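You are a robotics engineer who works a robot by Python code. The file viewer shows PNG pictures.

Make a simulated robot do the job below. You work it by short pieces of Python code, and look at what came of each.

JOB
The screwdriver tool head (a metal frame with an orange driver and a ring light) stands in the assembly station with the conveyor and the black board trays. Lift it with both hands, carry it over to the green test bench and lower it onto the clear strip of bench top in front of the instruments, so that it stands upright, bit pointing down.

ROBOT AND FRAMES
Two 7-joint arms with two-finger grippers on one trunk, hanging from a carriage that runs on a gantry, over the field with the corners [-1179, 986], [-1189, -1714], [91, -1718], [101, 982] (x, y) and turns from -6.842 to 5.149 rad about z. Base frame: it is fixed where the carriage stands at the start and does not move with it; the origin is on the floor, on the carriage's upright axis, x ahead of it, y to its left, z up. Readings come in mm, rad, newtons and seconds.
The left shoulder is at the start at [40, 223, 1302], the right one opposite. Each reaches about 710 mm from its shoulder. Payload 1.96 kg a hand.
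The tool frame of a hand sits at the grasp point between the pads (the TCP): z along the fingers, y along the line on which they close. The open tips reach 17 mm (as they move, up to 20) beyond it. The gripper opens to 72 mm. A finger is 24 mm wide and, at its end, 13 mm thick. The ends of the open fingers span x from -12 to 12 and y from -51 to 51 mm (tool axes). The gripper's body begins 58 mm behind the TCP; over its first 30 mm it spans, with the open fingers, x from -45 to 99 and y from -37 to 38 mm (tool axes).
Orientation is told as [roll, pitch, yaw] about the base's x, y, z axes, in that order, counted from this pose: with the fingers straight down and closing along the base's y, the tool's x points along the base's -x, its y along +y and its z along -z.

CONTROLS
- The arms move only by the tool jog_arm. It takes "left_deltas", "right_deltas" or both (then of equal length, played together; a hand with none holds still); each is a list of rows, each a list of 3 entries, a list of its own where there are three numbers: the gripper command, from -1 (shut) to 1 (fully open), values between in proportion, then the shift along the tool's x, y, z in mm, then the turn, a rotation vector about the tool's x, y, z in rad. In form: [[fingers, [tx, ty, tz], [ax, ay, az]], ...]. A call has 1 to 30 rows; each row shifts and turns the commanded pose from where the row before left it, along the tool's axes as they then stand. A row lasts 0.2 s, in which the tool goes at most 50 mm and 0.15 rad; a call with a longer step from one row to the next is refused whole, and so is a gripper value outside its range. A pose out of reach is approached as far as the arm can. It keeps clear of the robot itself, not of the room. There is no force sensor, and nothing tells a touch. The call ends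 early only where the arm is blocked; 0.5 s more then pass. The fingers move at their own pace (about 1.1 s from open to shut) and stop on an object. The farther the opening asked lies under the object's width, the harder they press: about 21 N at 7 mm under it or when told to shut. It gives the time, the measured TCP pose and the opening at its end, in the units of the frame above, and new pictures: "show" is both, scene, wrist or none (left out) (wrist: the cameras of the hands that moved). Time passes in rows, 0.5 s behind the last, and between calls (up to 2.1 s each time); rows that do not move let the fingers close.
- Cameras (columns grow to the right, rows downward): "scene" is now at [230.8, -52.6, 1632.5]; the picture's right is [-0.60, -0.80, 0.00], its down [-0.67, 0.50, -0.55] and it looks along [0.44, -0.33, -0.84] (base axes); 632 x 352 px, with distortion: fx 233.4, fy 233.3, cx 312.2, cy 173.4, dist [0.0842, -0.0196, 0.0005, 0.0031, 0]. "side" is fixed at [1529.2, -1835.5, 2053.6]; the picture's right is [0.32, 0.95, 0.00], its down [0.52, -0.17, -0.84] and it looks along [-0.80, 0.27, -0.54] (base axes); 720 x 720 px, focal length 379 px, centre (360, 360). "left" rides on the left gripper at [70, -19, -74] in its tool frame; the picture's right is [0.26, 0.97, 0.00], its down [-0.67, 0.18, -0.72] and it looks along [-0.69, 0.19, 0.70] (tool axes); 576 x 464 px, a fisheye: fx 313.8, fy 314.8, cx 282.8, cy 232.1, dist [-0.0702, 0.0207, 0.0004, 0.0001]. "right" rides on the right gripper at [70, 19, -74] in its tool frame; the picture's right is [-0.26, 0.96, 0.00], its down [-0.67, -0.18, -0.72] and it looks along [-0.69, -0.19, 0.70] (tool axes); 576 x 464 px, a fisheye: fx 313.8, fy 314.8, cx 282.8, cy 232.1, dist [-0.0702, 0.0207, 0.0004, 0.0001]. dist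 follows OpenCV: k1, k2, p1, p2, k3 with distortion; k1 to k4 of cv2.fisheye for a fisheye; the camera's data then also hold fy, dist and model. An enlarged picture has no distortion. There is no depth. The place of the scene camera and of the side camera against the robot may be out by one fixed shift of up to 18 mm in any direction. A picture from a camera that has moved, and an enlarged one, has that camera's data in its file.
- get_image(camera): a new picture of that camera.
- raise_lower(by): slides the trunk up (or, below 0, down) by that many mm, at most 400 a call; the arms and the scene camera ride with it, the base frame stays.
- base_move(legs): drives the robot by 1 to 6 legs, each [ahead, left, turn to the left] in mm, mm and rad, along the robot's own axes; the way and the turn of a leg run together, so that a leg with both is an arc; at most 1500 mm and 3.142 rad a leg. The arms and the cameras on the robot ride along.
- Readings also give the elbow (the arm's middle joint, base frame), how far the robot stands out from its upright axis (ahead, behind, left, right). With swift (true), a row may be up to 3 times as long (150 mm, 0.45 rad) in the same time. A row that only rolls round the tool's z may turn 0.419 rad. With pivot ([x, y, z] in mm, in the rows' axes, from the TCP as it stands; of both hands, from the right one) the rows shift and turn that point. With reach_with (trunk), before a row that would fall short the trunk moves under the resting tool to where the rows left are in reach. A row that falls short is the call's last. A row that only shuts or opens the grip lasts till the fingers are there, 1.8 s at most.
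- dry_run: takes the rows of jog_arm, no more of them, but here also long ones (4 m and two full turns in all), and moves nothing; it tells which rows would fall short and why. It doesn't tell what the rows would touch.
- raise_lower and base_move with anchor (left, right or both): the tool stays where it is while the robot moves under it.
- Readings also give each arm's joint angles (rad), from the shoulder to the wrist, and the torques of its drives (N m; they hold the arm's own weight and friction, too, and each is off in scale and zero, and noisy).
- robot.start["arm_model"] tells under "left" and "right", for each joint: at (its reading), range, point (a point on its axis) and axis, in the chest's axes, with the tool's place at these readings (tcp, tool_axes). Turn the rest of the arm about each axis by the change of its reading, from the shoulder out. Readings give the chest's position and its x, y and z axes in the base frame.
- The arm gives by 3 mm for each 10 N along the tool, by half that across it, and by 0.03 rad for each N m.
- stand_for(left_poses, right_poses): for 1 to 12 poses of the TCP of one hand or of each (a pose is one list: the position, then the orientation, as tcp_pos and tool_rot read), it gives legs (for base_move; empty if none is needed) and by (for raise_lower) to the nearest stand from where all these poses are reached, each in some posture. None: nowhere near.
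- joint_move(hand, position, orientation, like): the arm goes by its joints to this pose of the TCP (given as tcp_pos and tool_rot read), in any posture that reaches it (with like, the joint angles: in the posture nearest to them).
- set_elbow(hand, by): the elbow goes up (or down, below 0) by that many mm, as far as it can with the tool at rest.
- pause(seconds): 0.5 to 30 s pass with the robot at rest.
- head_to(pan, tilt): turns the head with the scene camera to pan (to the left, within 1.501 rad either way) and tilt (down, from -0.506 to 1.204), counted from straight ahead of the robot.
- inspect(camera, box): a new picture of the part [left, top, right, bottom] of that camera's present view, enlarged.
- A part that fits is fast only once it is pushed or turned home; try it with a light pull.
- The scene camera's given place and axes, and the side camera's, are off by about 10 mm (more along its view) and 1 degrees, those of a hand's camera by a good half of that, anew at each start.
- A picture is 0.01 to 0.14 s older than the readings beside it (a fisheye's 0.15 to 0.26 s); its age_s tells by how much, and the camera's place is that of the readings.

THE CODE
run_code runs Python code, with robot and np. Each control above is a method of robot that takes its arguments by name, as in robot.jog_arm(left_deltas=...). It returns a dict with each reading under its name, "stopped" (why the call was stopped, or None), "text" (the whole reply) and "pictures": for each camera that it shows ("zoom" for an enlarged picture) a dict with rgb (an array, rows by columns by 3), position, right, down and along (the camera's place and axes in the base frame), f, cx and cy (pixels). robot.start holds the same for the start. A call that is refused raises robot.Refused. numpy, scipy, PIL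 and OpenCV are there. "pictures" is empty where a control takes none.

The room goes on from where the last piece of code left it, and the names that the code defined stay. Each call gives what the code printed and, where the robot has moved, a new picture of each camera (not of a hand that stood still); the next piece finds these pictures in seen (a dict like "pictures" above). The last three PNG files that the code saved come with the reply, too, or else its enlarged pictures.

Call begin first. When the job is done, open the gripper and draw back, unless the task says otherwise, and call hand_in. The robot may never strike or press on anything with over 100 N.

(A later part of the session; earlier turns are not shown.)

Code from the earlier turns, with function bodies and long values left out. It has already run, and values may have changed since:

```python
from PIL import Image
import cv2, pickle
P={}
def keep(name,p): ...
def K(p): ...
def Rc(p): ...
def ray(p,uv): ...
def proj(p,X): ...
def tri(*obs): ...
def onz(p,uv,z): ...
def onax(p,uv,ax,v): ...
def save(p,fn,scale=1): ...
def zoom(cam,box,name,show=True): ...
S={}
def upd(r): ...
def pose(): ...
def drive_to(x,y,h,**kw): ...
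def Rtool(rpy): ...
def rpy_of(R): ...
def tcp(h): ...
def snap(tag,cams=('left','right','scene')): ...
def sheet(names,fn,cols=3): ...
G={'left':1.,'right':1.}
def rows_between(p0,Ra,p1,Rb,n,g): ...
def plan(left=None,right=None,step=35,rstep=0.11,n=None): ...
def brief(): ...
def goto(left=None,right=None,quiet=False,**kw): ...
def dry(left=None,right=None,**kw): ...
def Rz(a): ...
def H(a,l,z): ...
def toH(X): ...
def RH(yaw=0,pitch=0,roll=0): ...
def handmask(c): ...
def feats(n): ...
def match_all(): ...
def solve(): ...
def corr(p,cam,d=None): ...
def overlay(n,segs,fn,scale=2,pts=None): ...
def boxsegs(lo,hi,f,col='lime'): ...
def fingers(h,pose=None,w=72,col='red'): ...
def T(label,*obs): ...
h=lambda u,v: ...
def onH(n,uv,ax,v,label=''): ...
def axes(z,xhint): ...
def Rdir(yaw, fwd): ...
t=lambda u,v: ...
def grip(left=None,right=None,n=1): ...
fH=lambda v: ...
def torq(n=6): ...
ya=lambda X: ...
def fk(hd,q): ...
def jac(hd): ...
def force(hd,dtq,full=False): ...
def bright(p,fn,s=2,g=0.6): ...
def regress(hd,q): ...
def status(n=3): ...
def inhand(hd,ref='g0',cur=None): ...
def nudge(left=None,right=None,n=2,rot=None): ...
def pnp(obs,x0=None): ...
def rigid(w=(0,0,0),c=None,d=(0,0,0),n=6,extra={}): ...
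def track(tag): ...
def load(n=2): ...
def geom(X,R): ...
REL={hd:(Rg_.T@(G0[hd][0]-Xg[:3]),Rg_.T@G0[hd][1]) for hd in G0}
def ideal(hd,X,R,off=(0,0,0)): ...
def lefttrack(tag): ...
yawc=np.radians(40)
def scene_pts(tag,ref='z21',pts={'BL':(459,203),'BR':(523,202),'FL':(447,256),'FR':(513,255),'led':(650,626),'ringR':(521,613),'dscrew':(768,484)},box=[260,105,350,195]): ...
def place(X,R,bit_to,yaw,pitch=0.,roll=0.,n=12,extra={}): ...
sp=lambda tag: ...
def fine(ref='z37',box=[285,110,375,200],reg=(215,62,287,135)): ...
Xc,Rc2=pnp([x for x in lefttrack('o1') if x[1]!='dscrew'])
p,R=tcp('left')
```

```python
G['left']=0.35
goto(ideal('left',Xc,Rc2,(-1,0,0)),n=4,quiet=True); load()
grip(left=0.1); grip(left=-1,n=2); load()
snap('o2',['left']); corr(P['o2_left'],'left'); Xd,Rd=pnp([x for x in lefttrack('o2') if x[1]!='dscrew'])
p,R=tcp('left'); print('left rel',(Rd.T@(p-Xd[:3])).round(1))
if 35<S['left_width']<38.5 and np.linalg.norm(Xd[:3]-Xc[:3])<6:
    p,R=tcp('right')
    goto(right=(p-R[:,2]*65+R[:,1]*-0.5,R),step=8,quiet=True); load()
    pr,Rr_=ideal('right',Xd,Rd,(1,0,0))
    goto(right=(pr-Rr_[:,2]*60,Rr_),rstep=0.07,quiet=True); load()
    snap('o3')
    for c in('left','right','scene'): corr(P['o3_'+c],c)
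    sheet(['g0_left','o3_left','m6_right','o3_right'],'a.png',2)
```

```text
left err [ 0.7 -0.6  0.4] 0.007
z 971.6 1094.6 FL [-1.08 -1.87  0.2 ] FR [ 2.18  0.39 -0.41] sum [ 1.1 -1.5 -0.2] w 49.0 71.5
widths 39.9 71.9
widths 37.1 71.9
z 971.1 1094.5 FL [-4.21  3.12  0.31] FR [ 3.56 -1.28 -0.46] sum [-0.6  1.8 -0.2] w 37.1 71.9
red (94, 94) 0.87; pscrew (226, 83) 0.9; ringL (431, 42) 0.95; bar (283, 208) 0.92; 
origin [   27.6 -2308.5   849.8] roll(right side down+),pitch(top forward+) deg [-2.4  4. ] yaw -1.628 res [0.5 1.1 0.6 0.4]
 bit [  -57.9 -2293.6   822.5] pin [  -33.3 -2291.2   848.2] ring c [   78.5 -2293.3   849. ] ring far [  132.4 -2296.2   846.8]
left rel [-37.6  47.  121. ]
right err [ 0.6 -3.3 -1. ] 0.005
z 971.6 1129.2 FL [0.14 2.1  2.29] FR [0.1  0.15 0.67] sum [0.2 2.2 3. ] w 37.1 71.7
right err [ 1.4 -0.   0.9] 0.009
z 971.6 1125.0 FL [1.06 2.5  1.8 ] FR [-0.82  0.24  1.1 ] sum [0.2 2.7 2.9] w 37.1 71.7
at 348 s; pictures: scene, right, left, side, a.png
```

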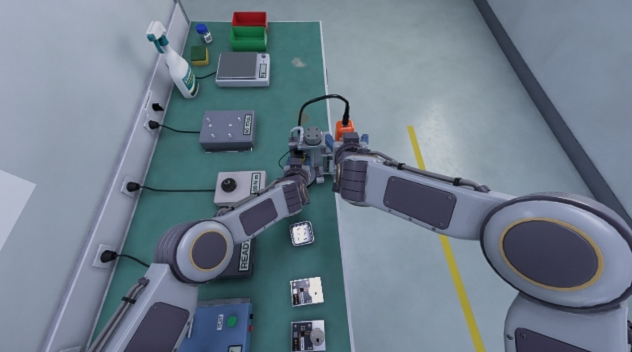

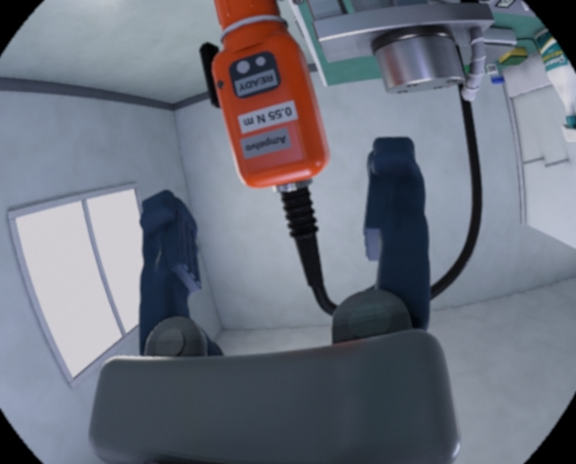

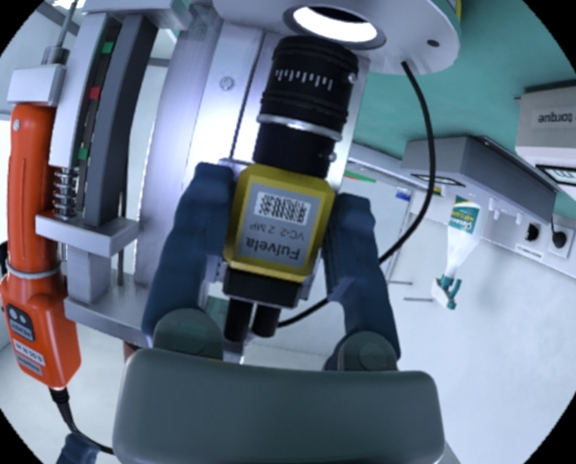

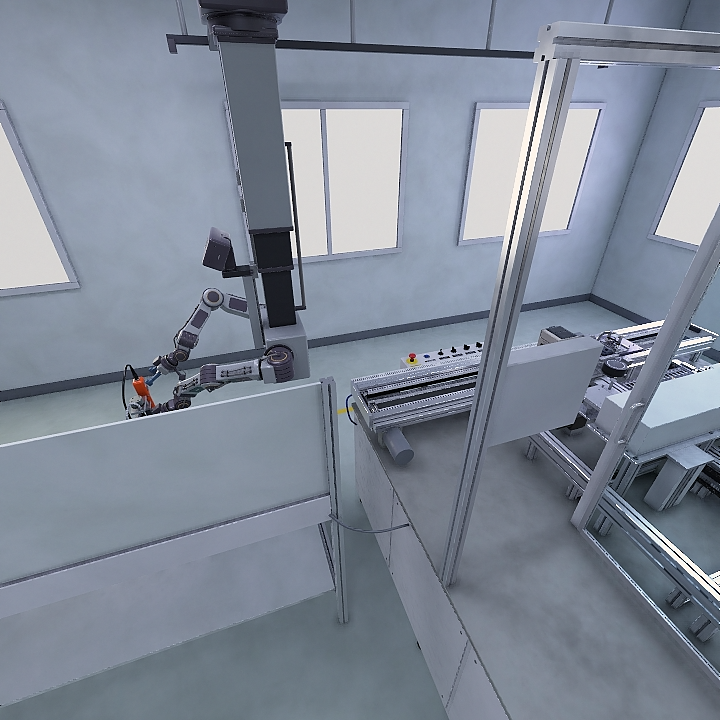

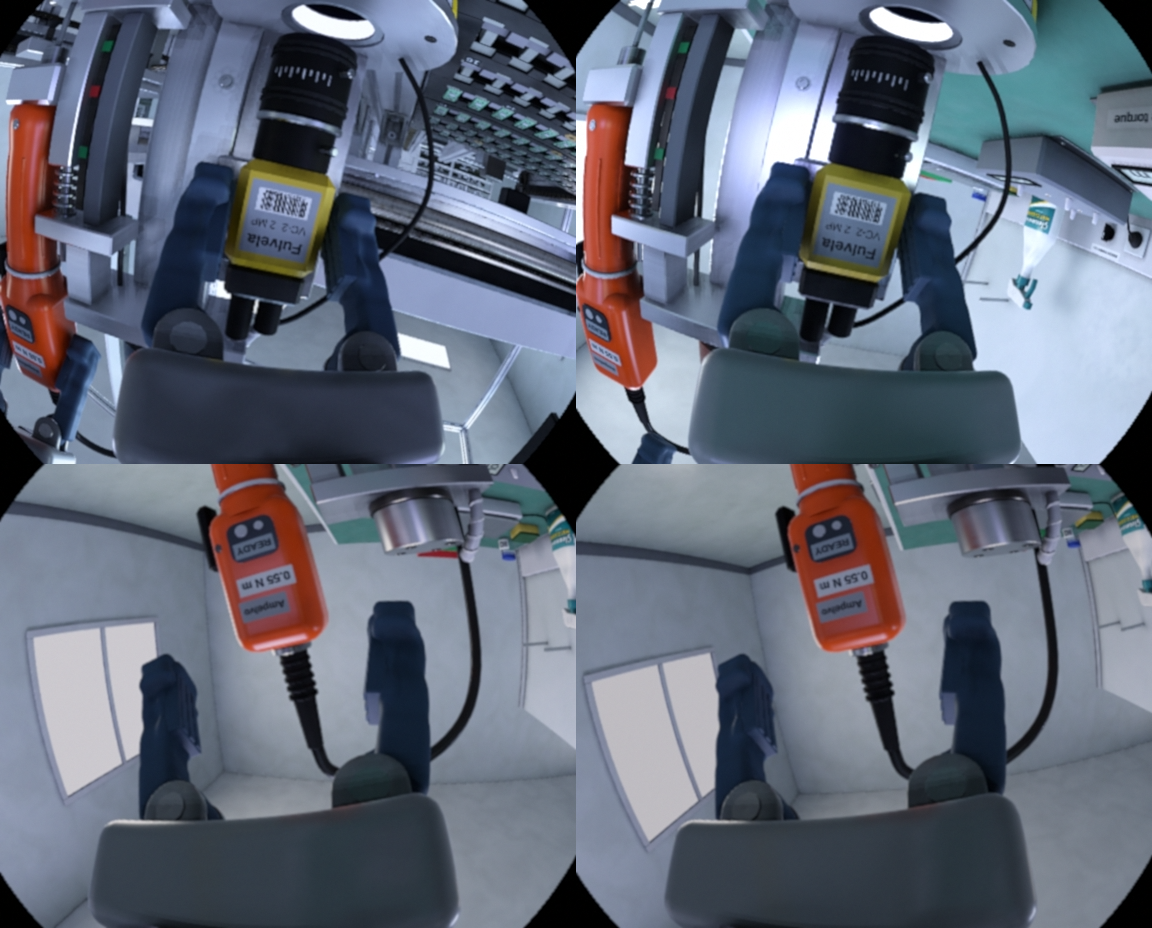

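```python
Xd,Rd=pnp([x for x in lefttrack('o3') if x[1]!='dscrew']+[('o3_right','btn',(243,67)),('o3_right','btn2',(260,61)),('o3_right','label',(268,117))])
goto(right=ideal('right',Xd,Rd,(1,-0.5,0)),step=8,quiet=True); load()
grip(right=0.6,n=2); grip(right=0.45); grip(right=-1,n=2); load()
assert 49<S['right_width']<55
nudge([0,0,7],[0,0,7],n=4); F=load()
Xe,Re=track('o4')
assert np.linalg.norm(Xe[:3]-Xd[:3])<10
place(Xe,Re,[-76,-2302,826],-1.56,pitch=np.radians(-0.5),roll=np.radians(0.3),n=12); load()
Xe,Re=track('o5')
p=corr(zoom('scene',[290,130,370,200],'z39',False),'scene'); save(p,'b.png',2)
```

```text
red (93, 93) 0.85; pscrew (227, 82) 0.85; ringL (433, 43) 0.94; bar (283, 209) 0.91; 
origin [   27.7 -2308.4   849.5] roll(right side down+),pitch(top forward+) deg [-1.9  4.2] yaw -1.616 res [0.7 1.6 0.7 0.6 0.8 0.7 0.5]
 bit [  -57.7 -2294.5   821.5] pin [  -33.3 -2291.9   847.4] ring c [   78.5 -2292.6   849.2] ring far [  132.4 -2294.9   847.4]
right err [-0.5  1.8  2. ] 0.002
z 971.7 1090.4 FL [0.13 2.83 2.38] FR [-0.32  0.19  0.59] sum [-0.2  3.   3. ] w 37.1 71.7
widths 37.1 57.8
widths 37.1 52.4
widths 37.1 51.2
z 971.7 1091.3 FL [ 4.78 -2.77 -1.01] FR [-1.58  4.69  0.56] sum [ 3.2  1.9 -0.4] w 37.1 51.2
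z 974.1 1092.2 FL [  2.67  -6.05 -13.72] FR [  1.43   3.85 -13.39] sum [  4.1  -2.2 -27.1] w 36.5 50.8
red (92, 92) 0.89; pscrew (227, 79) 0.74; ringL (436, 44) 0.92; bar (283, 210) 0.91; btn (225, 118) 0.98; btn2 (253, 108) 0.97; label (266, 200) 0.98; 
origin [   25.  -2298.9   852.2] roll(right side down+),pitch(top forward+) deg [-2.3  6.8] yaw -1.649 res [0.7 1.4 0.7 0.6 0.3 0.3 0.2]
 bit [  -60.1 -2280.9   825.3] pin [  -35.5 -2280.3   851.1] ring c [   76.2 -2284.7   852.3] ring far [  130.  -2288.7   850.1]
Traceback (most recent call last):
  File "code64", line 8, in <module>
    assert np.linalg.norm(Xe[:3]-Xd[:3])<10
           ^^^^^^^^^^^^^^^^^^^^^^^^^^^^^^^^
AssertionError
at 356 s; pictures: scene, right, left, side
```

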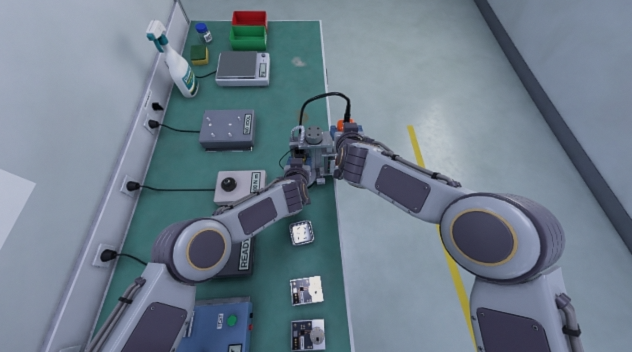

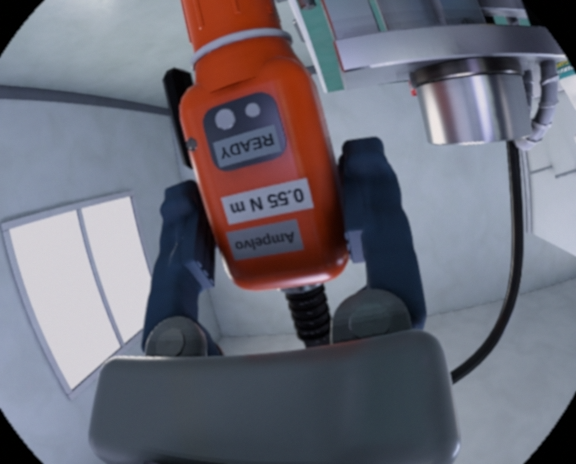

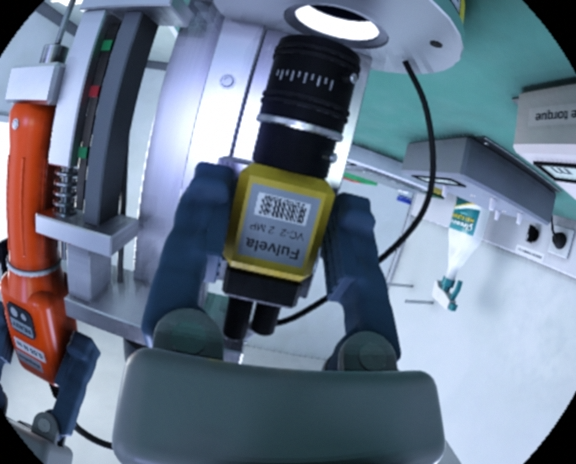

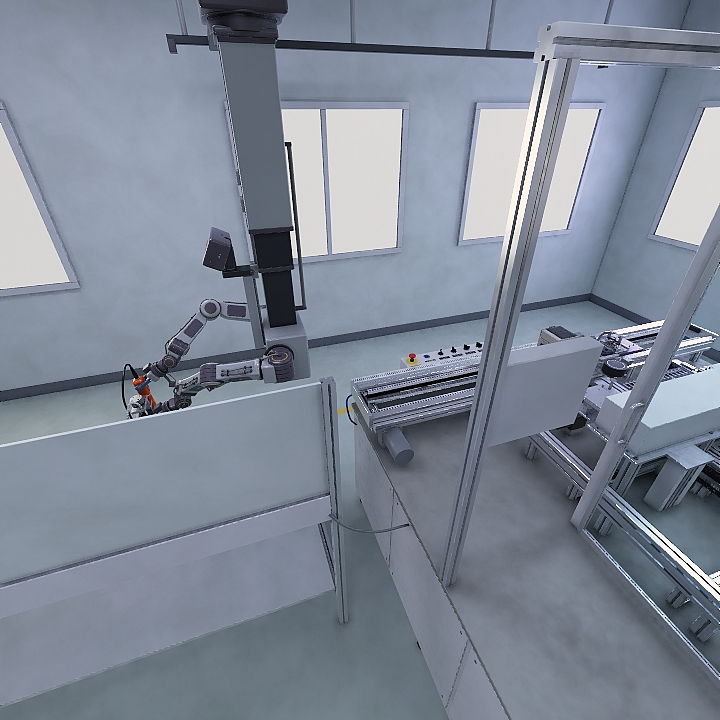

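```python
place(Xe,Re,[-76,-2302,827],-1.56,pitch=np.radians(-0.5),roll=np.radians(0.3),n=14,extra={'right':(0.7,0,0)}); load()
Xe,Re=track('o5')
p=corr(zoom('scene',[290,130,370,200],'z39',False),'scene'); save(p,'b.png',2)
```

```text
z 983.7 1097.2 FL [ -1.    -3.08 -17.78] FR [ 5.31  2.91 -9.2 ] sum [  4.3  -0.2 -27. ] w 36.5 50.5
red (90, 88) 0.88; pscrew (226, 77) 0.9; ringL (439, 45) 0.83; bar (284, 209) 0.92; btn (225, 117) 0.98; btn2 (254, 109) 0.98; label (267, 200) 0.98; 
origin [   11.  -2306.    861.4] roll(right side down+),pitch(top forward+) deg [1.1 0.5] yaw -1.577 res [1.1 0.7 0.7 0.7 0.6 0.4 0.9]
 bit [  -73.3 -2297.3   828.3] pin [  -50.4 -2292.    855.1] ring c [   61.1 -2288.3   862.5] ring far [  115.1 -2288.6   863.6]
at 361 s; pictures: scene, right, left, side, b.png
```

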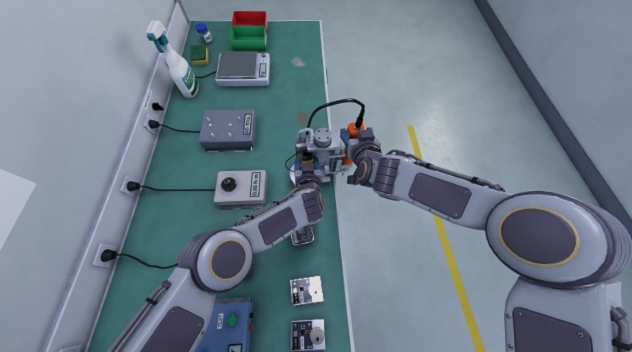

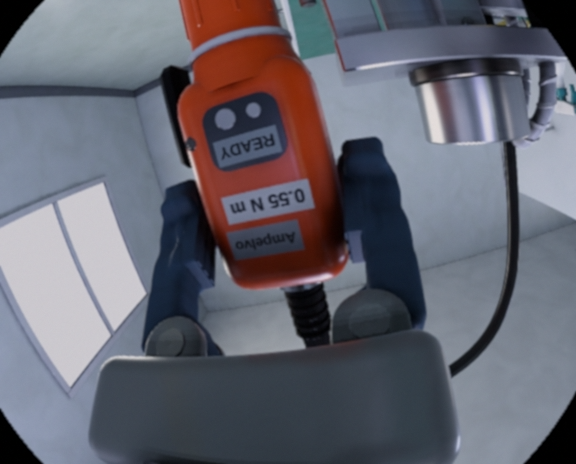

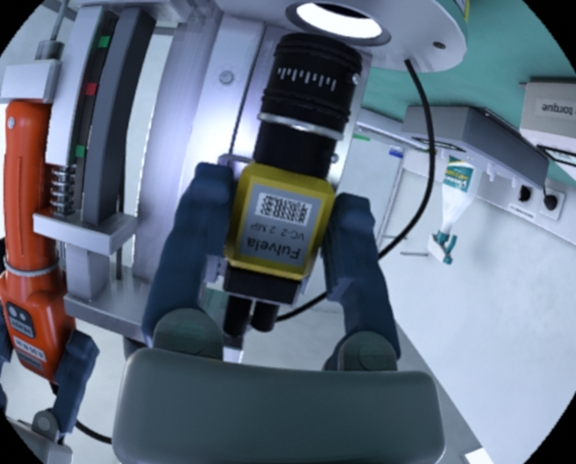

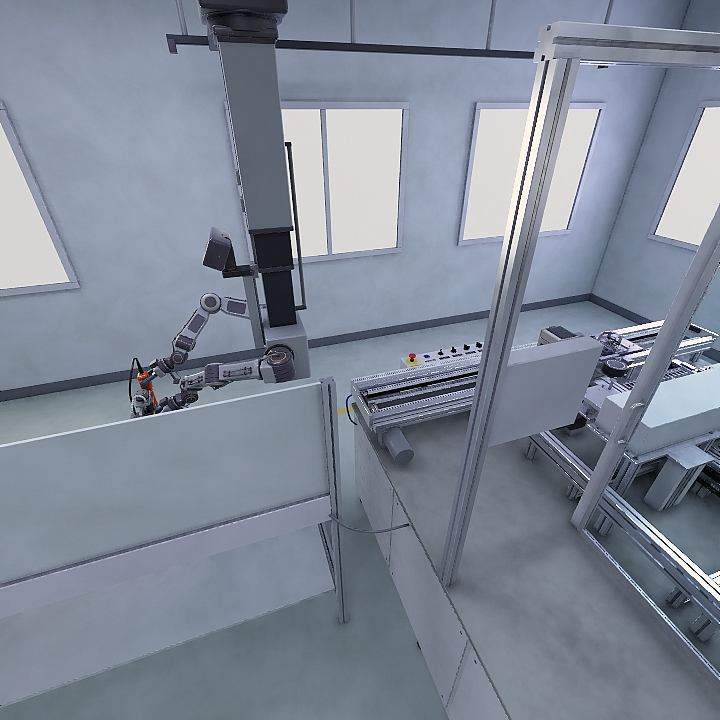

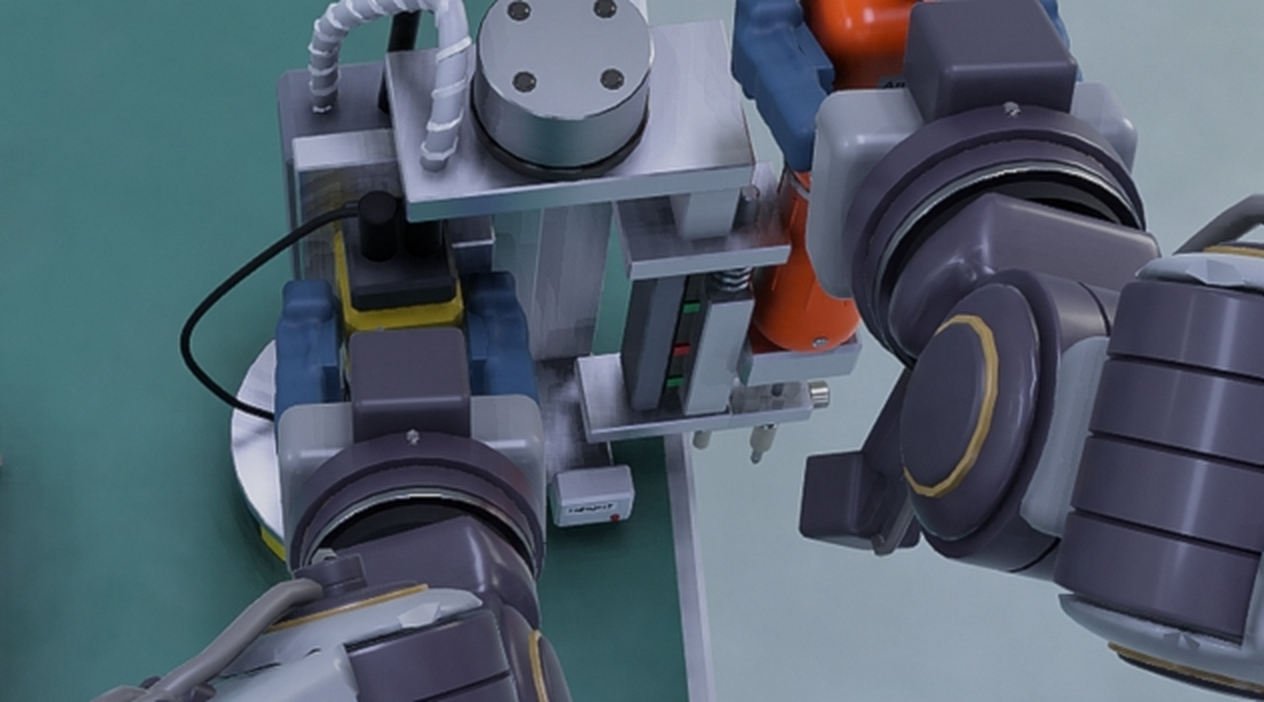

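```python
print('pin',onz('z39',h(700,445),856).round(1),'edge',onz('z39',h(690,455),849).round(1))
place(Xe,Re,[-76.5,-2300,820.5],-1.575,pitch=np.radians(0.3),roll=np.radians(0.2),n=6); F=load()
for k in range(8):
    s=(F[0]+F[1])[2]
    if s>-4: break
    nudge([0,0,-1.6 if F[0][2]<-3 else 0],[0,0,-1.6 if F[1][2]<-2 else 0],n=2); F=load()
Xf,Rf=track('o6')
p=corr(zoom('scene',[290,130,370,200],'z40',False),'scene'); save(p,'b.png',2)
```

```text
pin [  -47.6 -2286.6   856. ] edge [  -44.7 -2286.2   849. ]
z 972.8 1088.7 FL [ -1.11  -2.58 -18.21] FR [ 6.4   2.28 -9.52] sum [  5.3  -0.3 -27.7] w 36.5 50.5
z 971.9 1088.3 FL [ -1.46  -4.12 -18.01] FR [ 5.46  3.83 -8.93] sum [  4.   -0.3 -26.9] w 36.5 50.5
z 969.5 1087.3 FL [ -0.54  -2.47 -19.61] FR [ 3.08  2.6  -7.17] sum [  2.5   0.1 -26.8] w 36.5 50.5
z 969.1 1084.8 FL [ -1.55  -2.56 -18.43] FR [ 4.01  2.61 -7.92] sum [  2.5   0.  -26.4] w 36.1 50.5
z 969.1 1083.8 FL [ -0.65  -3.58 -18.33] FR [ 5.92  3.11 -7.29] sum [  5.3  -0.5 -25.6] w 36.1 50.5
z 967.1 1083.6 FL [-6.97  0.54 -6.31] FR [ 3.97  0.34 -3.75] sum [ -3.    0.9 -10.1] w 36.1 50.5
z 967.3 1082.1 FL [-5.27  1.45 -0.9 ] FR [ 1.72 -1.94 -0.06] sum [-3.6 -0.5 -1. ] w 36.1 50.5
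red (88, 85) 0.88; pscrew (226, 73) 0.9; ringL (442, 46) 0.84; bar (285, 208) 0.79; btn (226, 117) 0.98; btn2 (255, 108) 0.98; label (268, 200) 0.97; 
origin [    8.6 -2308.6   845.2] roll(right side down+),pitch(top forward+) deg [0.2 1.1] yaw -1.588 res [0.3 1.3 0.5 0.1 0.6 0.4 0.2]
 bit [  -76.1 -2298.6   813.5] pin [  -52.8 -2293.8   840. ] ring c [   58.9 -2291.5   845.7] ring far [  112.9 -2292.4   845.9]
at 374 s; pictures: scene, right, left, side, b.png
```

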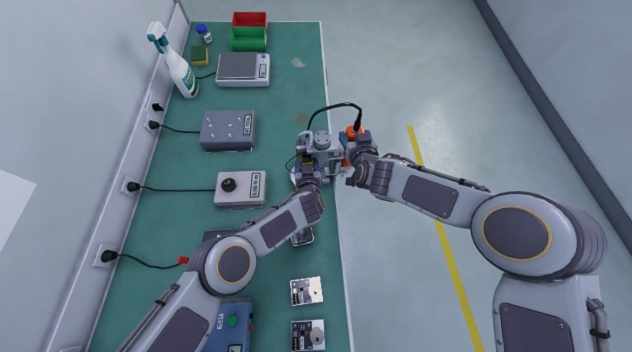

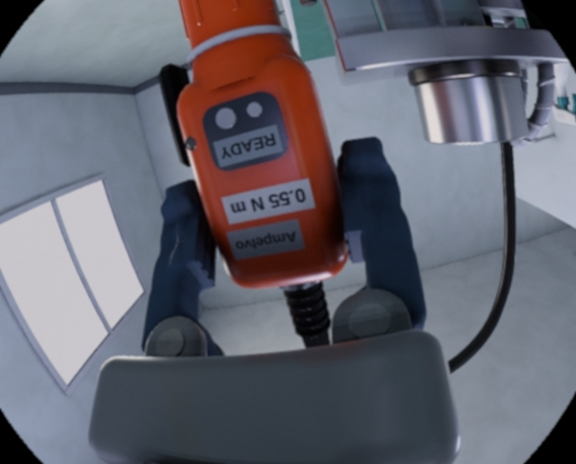

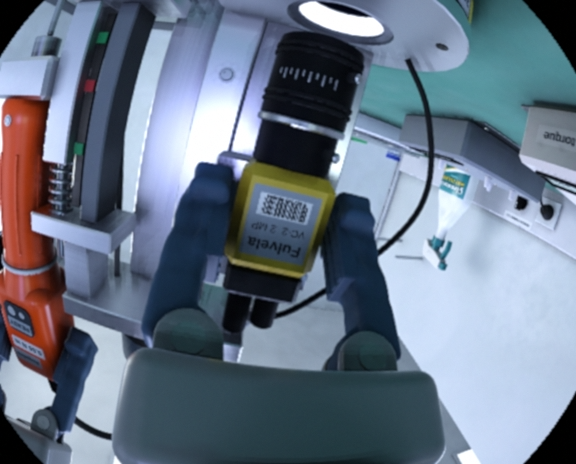

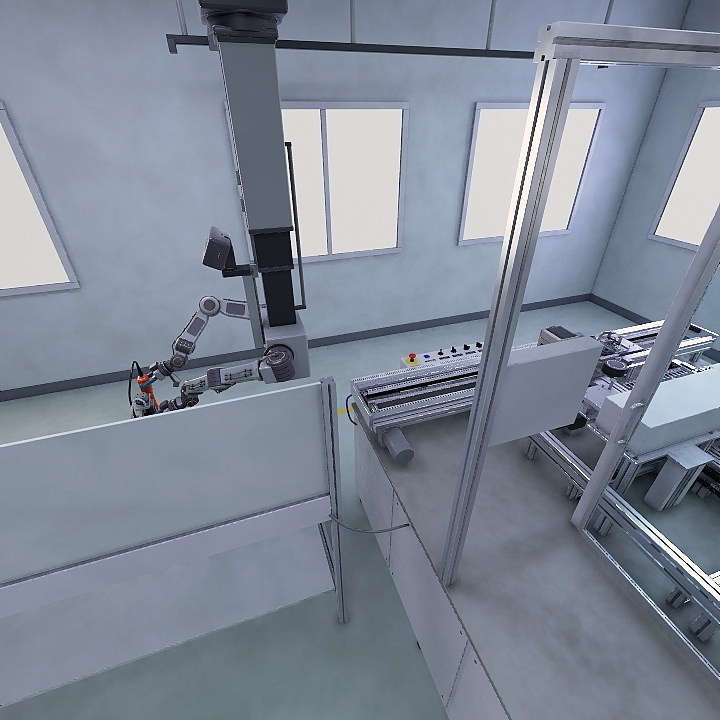

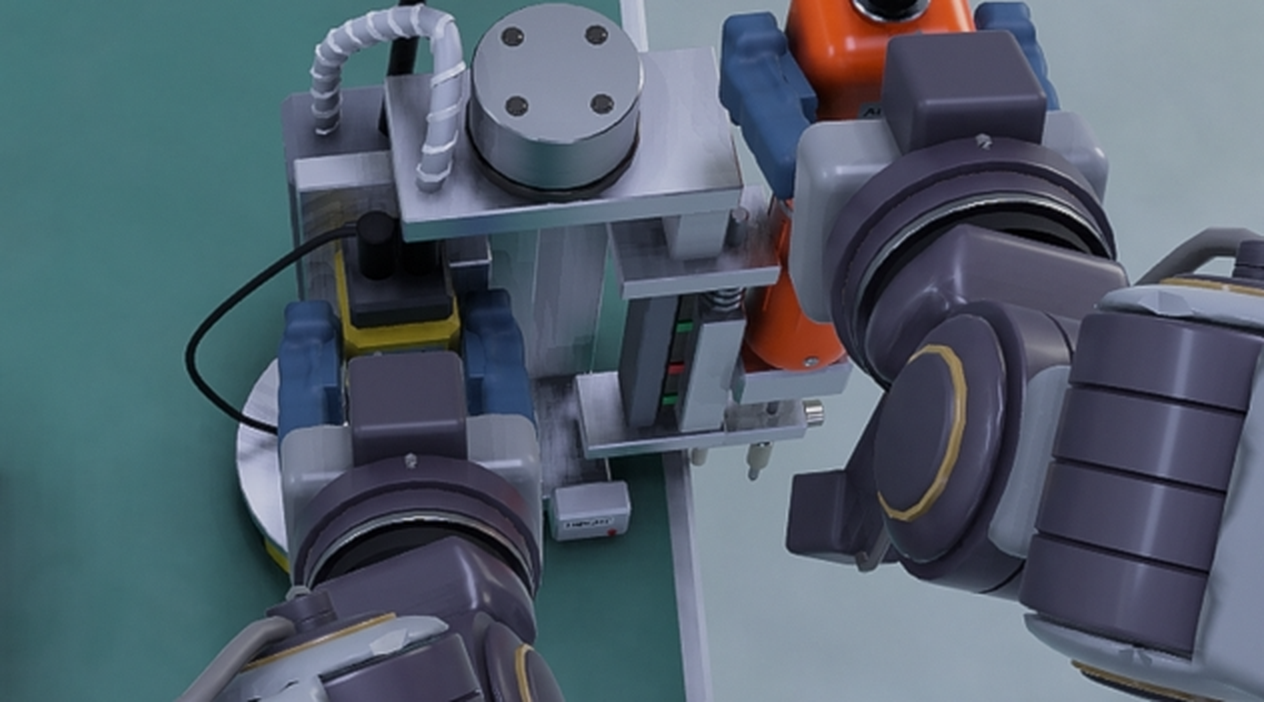

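```python
grip(right=0.6); grip(right=1,n=2); load(3)
p,R=tcp('right'); goto(right=(p-R[:,2]*68,R),n=6,quiet=True); load(2)
snap('p0')
for c in('left','right','scene'): corr(P['p0_'+c],c)
Xq,Rq=pnp([x for x in lefttrack('p0') if x[1]!='dscrew'])
assert np.linalg.norm(Xq[:3]-Xf[:3])<6
Rc_=Rf@Rz(yawc)@REL['right'][1]
cage=Xf[:3]+Rf@np.array([-10.5,-85.5,242])-Rc_[:,2]*7+Rc_[:,1]*0.3
r=dry(right=(cage,Rc_)); r2=dry(right=(cage-Rc_[:,2]*58,Rc_))
if 'every row' in r['text'] and 'every row' in r2['text']:
    goto(right=(cage-Rc_[:,2]*58,Rc_),rstep=0.07,quiet=True)
    goto(right=(cage-Rc_[:,2]*14,Rc_),step=12,quiet=True); F=load()
    if np.linalg.norm(F[1])<4:
        goto(right=(cage,Rc_),step=5,quiet=True); F=load()
p=corr(zoom('scene',[285,110,375,200],'z41',False),'scene'); save(p,'b.png',2)
```

```text
widths 36.1 57.7
widths 36.1 71.6
z 967.2 1083.0 FL [-3.28  0.13 -1.78] FR [0.41 0.32 0.25] sum [-2.9  0.4 -1.5] w 36.1 71.6
right err [-1.   0.4  0.6] 0.001
z 967.0 1113.3 FL [-4.72  0.86  1.83] FR [-0.24  0.22  1.03] sum [-5.   1.1  2.9] w 36.1 71.6
red (88, 86) 0.8; pscrew (227, 73) 0.88; ringL (442, 46) 0.85; bar (285, 208) 0.82; 
origin [    7.5 -2309.4   844.9] roll(right side down+),pitch(top forward+) deg [-0.   1.4] yaw -1.593 res [0.7 1.4 0.6 0.4]
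 bit [  -77.3 -2298.7   813.7] pin [  -53.8 -2294.3   840.1] ring c [   57.9 -2292.5   845.3] ring far [  111.9 -2293.7   845.3]
every row is in reach
every row is in reach
right err [ 1.3  1.5 -1.4] 0.007
right err [ 1.1 -0.3  1.5] 0.008
z 967.0 1098.9 FL [-2.99  0.73  1.19] FR [0.6  0.6  0.12] sum [-2.4  1.3  1.3] w 36.1 71.6
right err [-0. -0.  0.] 0.003
z 967.0 1090.5 FL [-3.17  0.82  1.41] FR [0.45 0.38 0.17] sum [-2.7  1.2  1.6] w 36.1 71.6
at 387 s; pictures: scene, right, side, b.png
```

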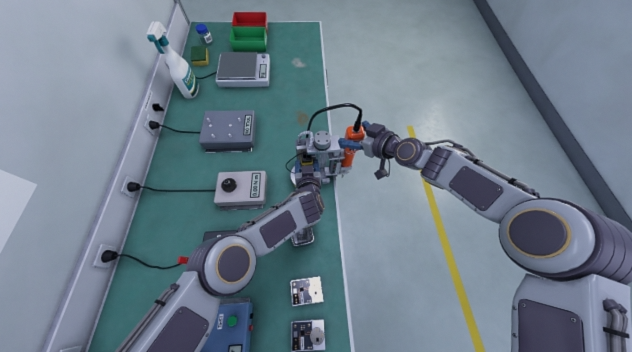

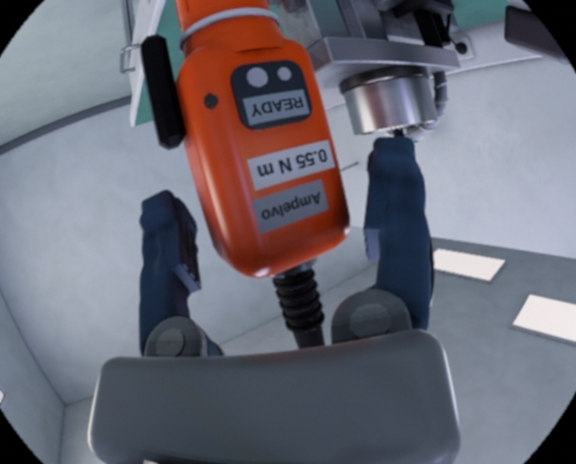

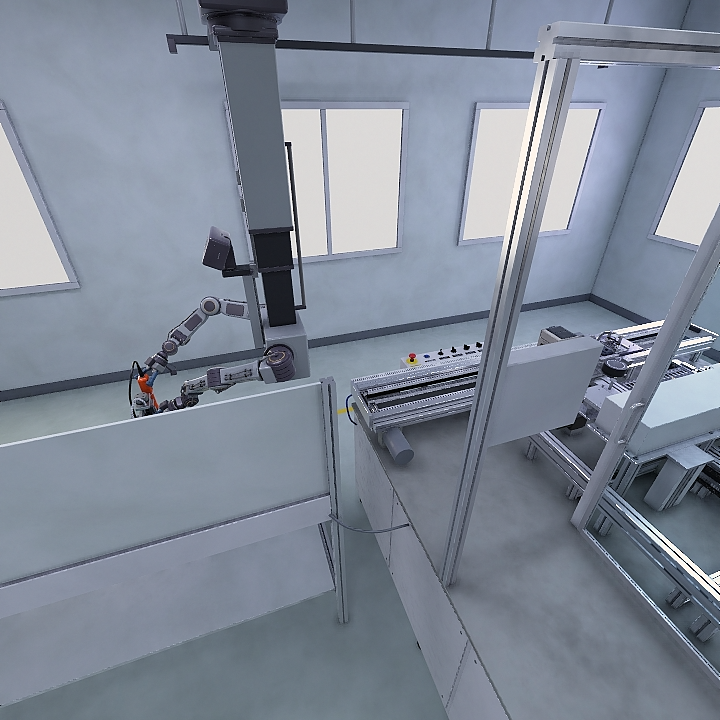

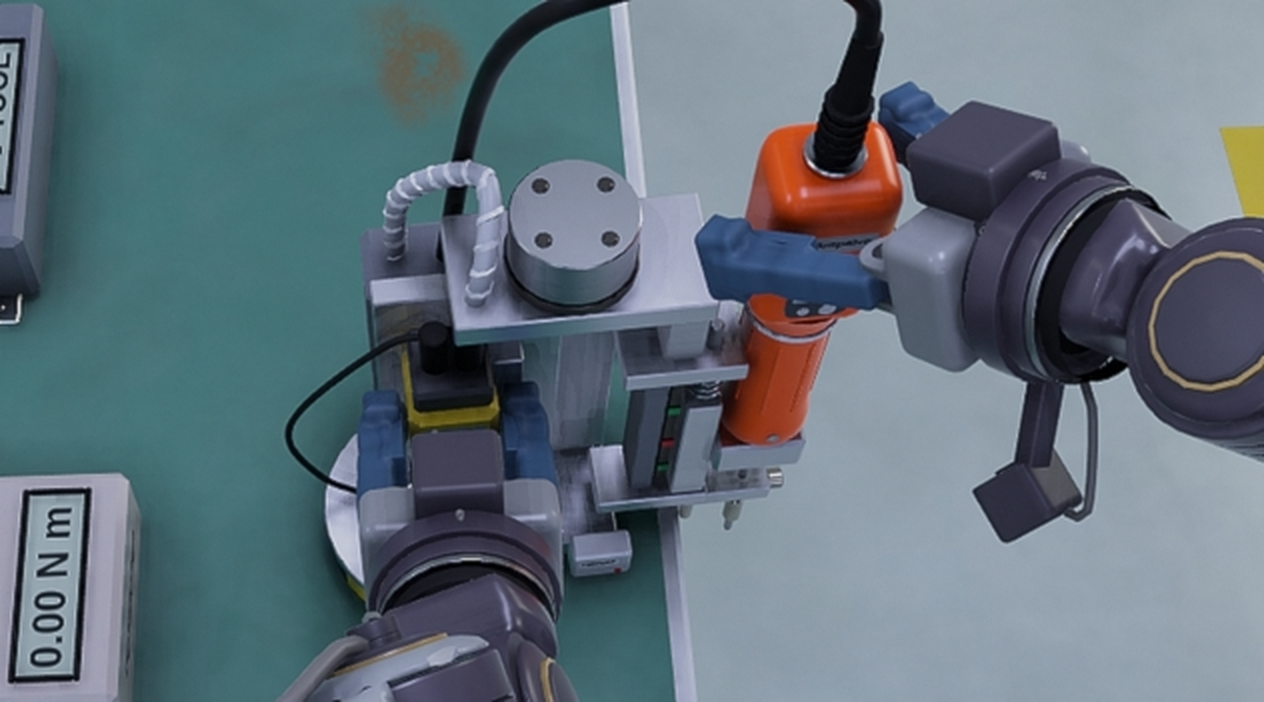

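```python
fn=lambda:fine('z41',reg=(254,78,322,150))
upd(robot.jog_arm(left_deltas=[[-1,[0,0,-0.4],[0,0,0]]]*2))
grip(left=0.1); grip(left=0.5,n=2); load(2)
for k in range(6):
    upd(robot.pause(seconds=0.6)); print(S['time'],fn())
p=corr(zoom('scene',[285,110,375,200],'z42',False),'scene'); save(p,'b.png',2)
```

```text
widths 39.6 71.6
widths 53.8 71.6
z 964.3 1090.6 FL [-0.44  0.03  0.81] FR [0.26 0.44 0.15] sum [-0.2  0.5  1. ] w 53.8 71.6
390.6 [-0.12 -0.08]
391.2 [-0.13 -0.09]
391.8 [-0.12 -0.08]
392.4 [-0.12 -0.1 ]
393.0 [-0.11 -0.07]
393.6 [-0.12 -0.09]
at 394 s; pictures: scene, left, side, b.png
```

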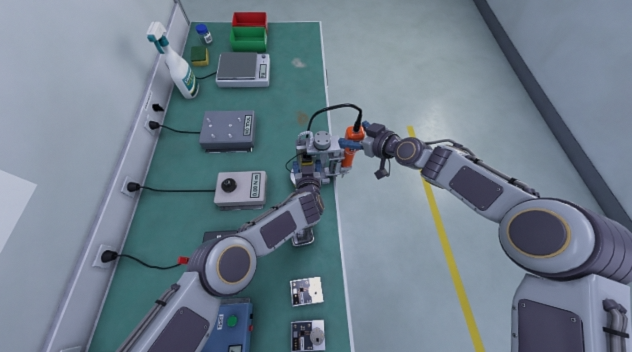

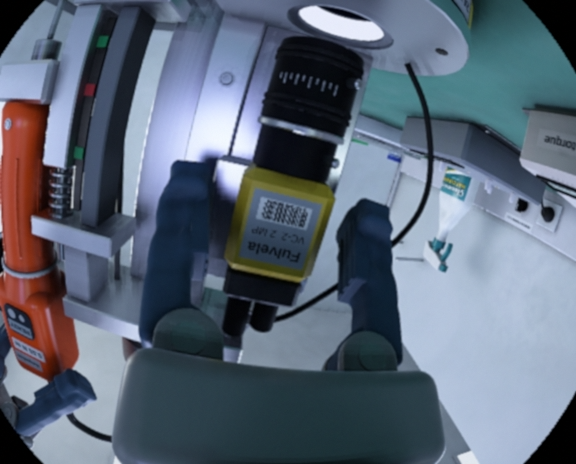

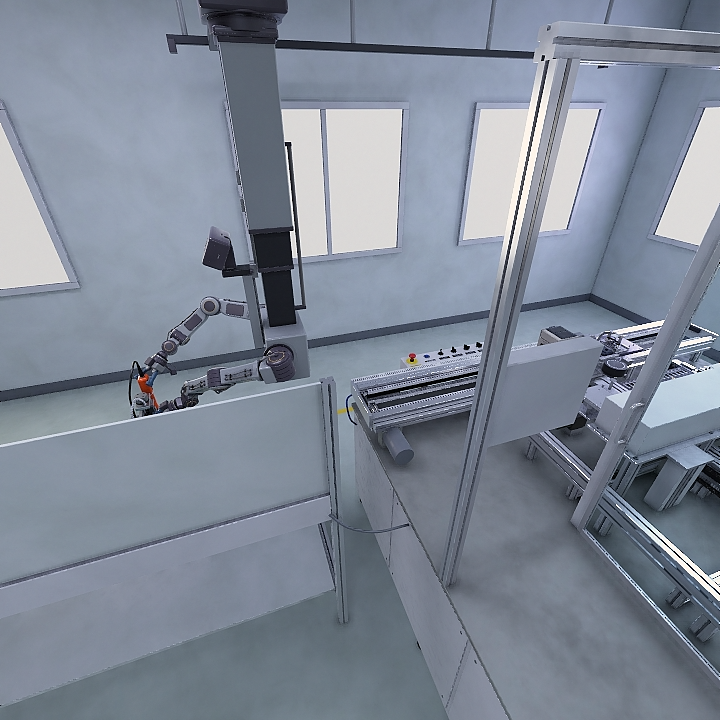

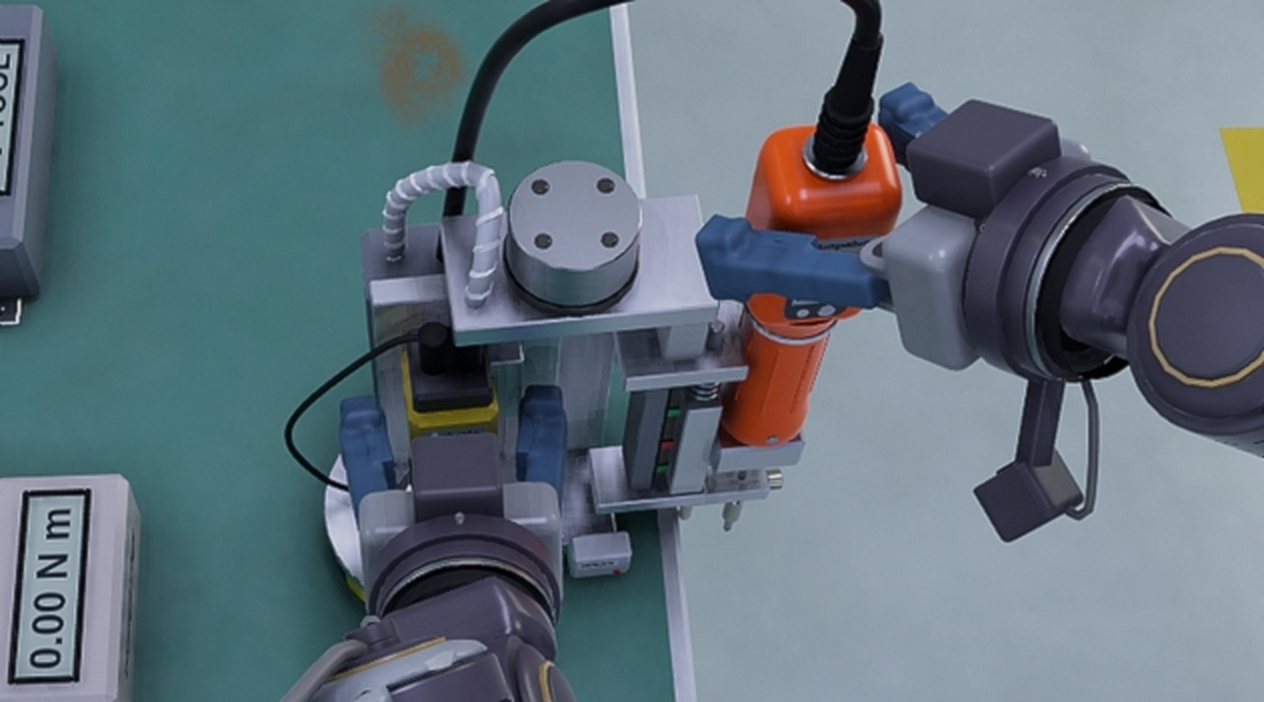

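```python
upd(robot.jog_arm(right_deltas=[[1,[0,0,-2],[0,0,0]]]*3)); print(fn())
upd(robot.jog_arm(left_deltas=[[0.5,[0,0,-5],[0,0,0]]]*4+[[0.5,[0,0,-15],[0,0,0]]]*4)); print(fn())
d=fn()
if abs(d).max()<0.7:
    upd(robot.jog_arm(right_deltas=[[1,[0,0,-4],[0,0,0]]]*6+[[1,[0,0,-15],[0,0,0]]]*4)); print(fn())
    grip(left=1)
    brief()
    p=corr(zoom('scene',[270,100,390,215],'z43',False),'scene'); save(p,'b.png',2)
```

```text
[-0.1  -0.08]
[-0.07 -0.05]
[ 0.85 -0.93]
widths 71.6 71.6
left [54.9, -2201.1, 1000.4] [-0.047, -1.129, -1.51] w 71.6 q [1.525, -0.152, 1.016, 1.278, 0.935, 1.019, -0.084] el [233.4, -1988.3, 1242.3] tq [19.95, 0.25, 3.67, -2.24, -0.21, 1.2, 0.09]
right [-130.0, -2235.1, 1135.0] [0.033, -1.043, -0.945] w 71.6 q [2.243, 0.508, 0.166, 1.602, -0.463, -0.063, -0.949] el [-271.9, -1915.2, 1390.8] tq [16.02, -2.49, 3.48, -3.83, -1.16, 0.59, 0.01]
chest [82.2, -1687.2, 1269.9] base [82.9, -1692.4, -1.605] t 399.9
at 400 s; pictures: scene, right, left, side, b.png
```

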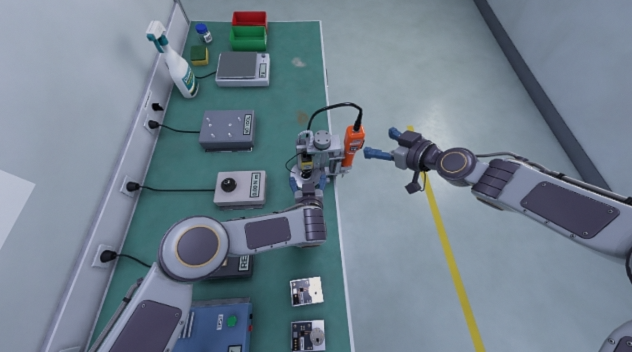

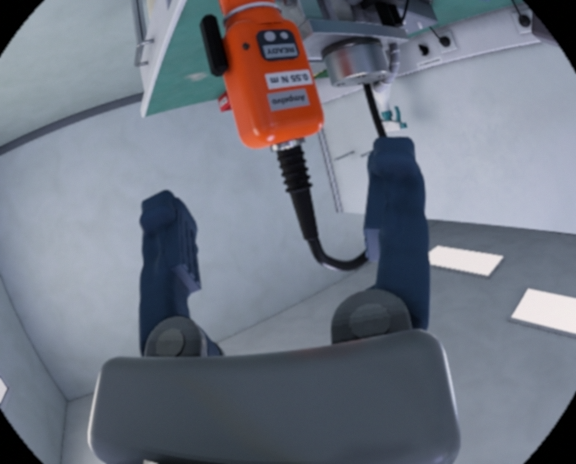

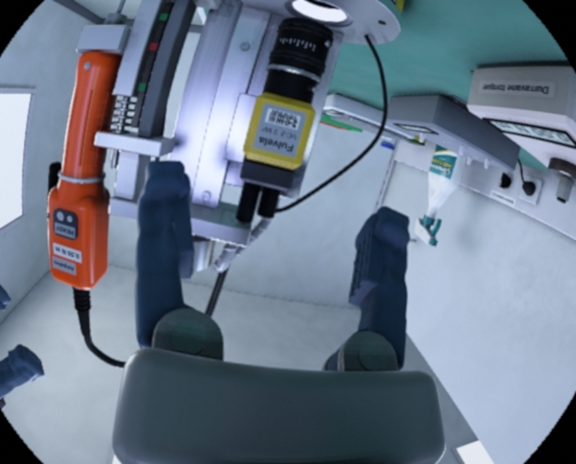

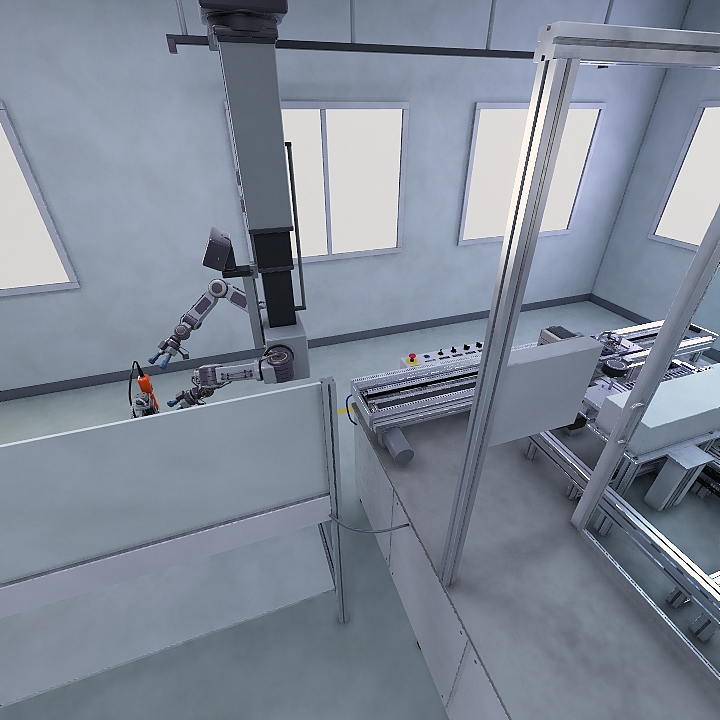

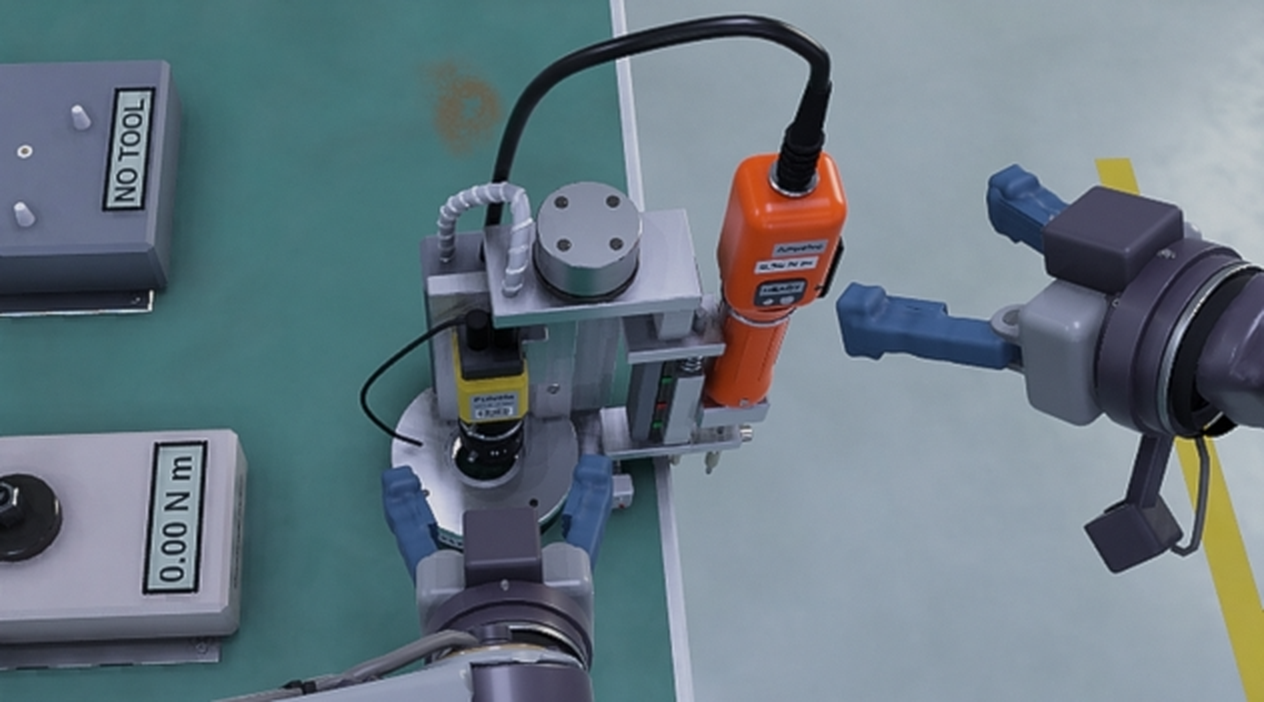

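```python
p,R=tcp('left'); goto(left=(p+[40,70,150],R),step=20,quiet=True)
HY=-np.pi/2
Rv=Rdir(0.95,0.5); pv=np.array([-170.,-2170,935])
r=dry(right=(pv,Rv))
if 'every row' in r['text']:
    p,R=tcp('right'); goto(right=(p+[-40,55,0],R),step=20,quiet=True); goto(right=(pv,Rv),step=25,quiet=True)
snap('q0')
for c in('left','right','scene'): corr(P['q0_'+c],c)
p=corr(zoom('right',[180,90,420,330],'z44',False),'right'); Image.fromarray(p['rgb'][::-1,::-1]).resize((1152,1152),Image.LANCZOS).save('a.png')
p=corr(zoom('scene',[285,110,375,200],'z45',False),'scene'); save(p,'b.png',2)
```

```text
left err [-1.4 -0.9 -0.9] 0.002
every row is in reach
right err [ 0.6 -0.5 -0.5] 0.0
right err [-0.3  2.  -0.1] 0.008
at 406 s; pictures: scene, right, left, side, a.png, b.png
```

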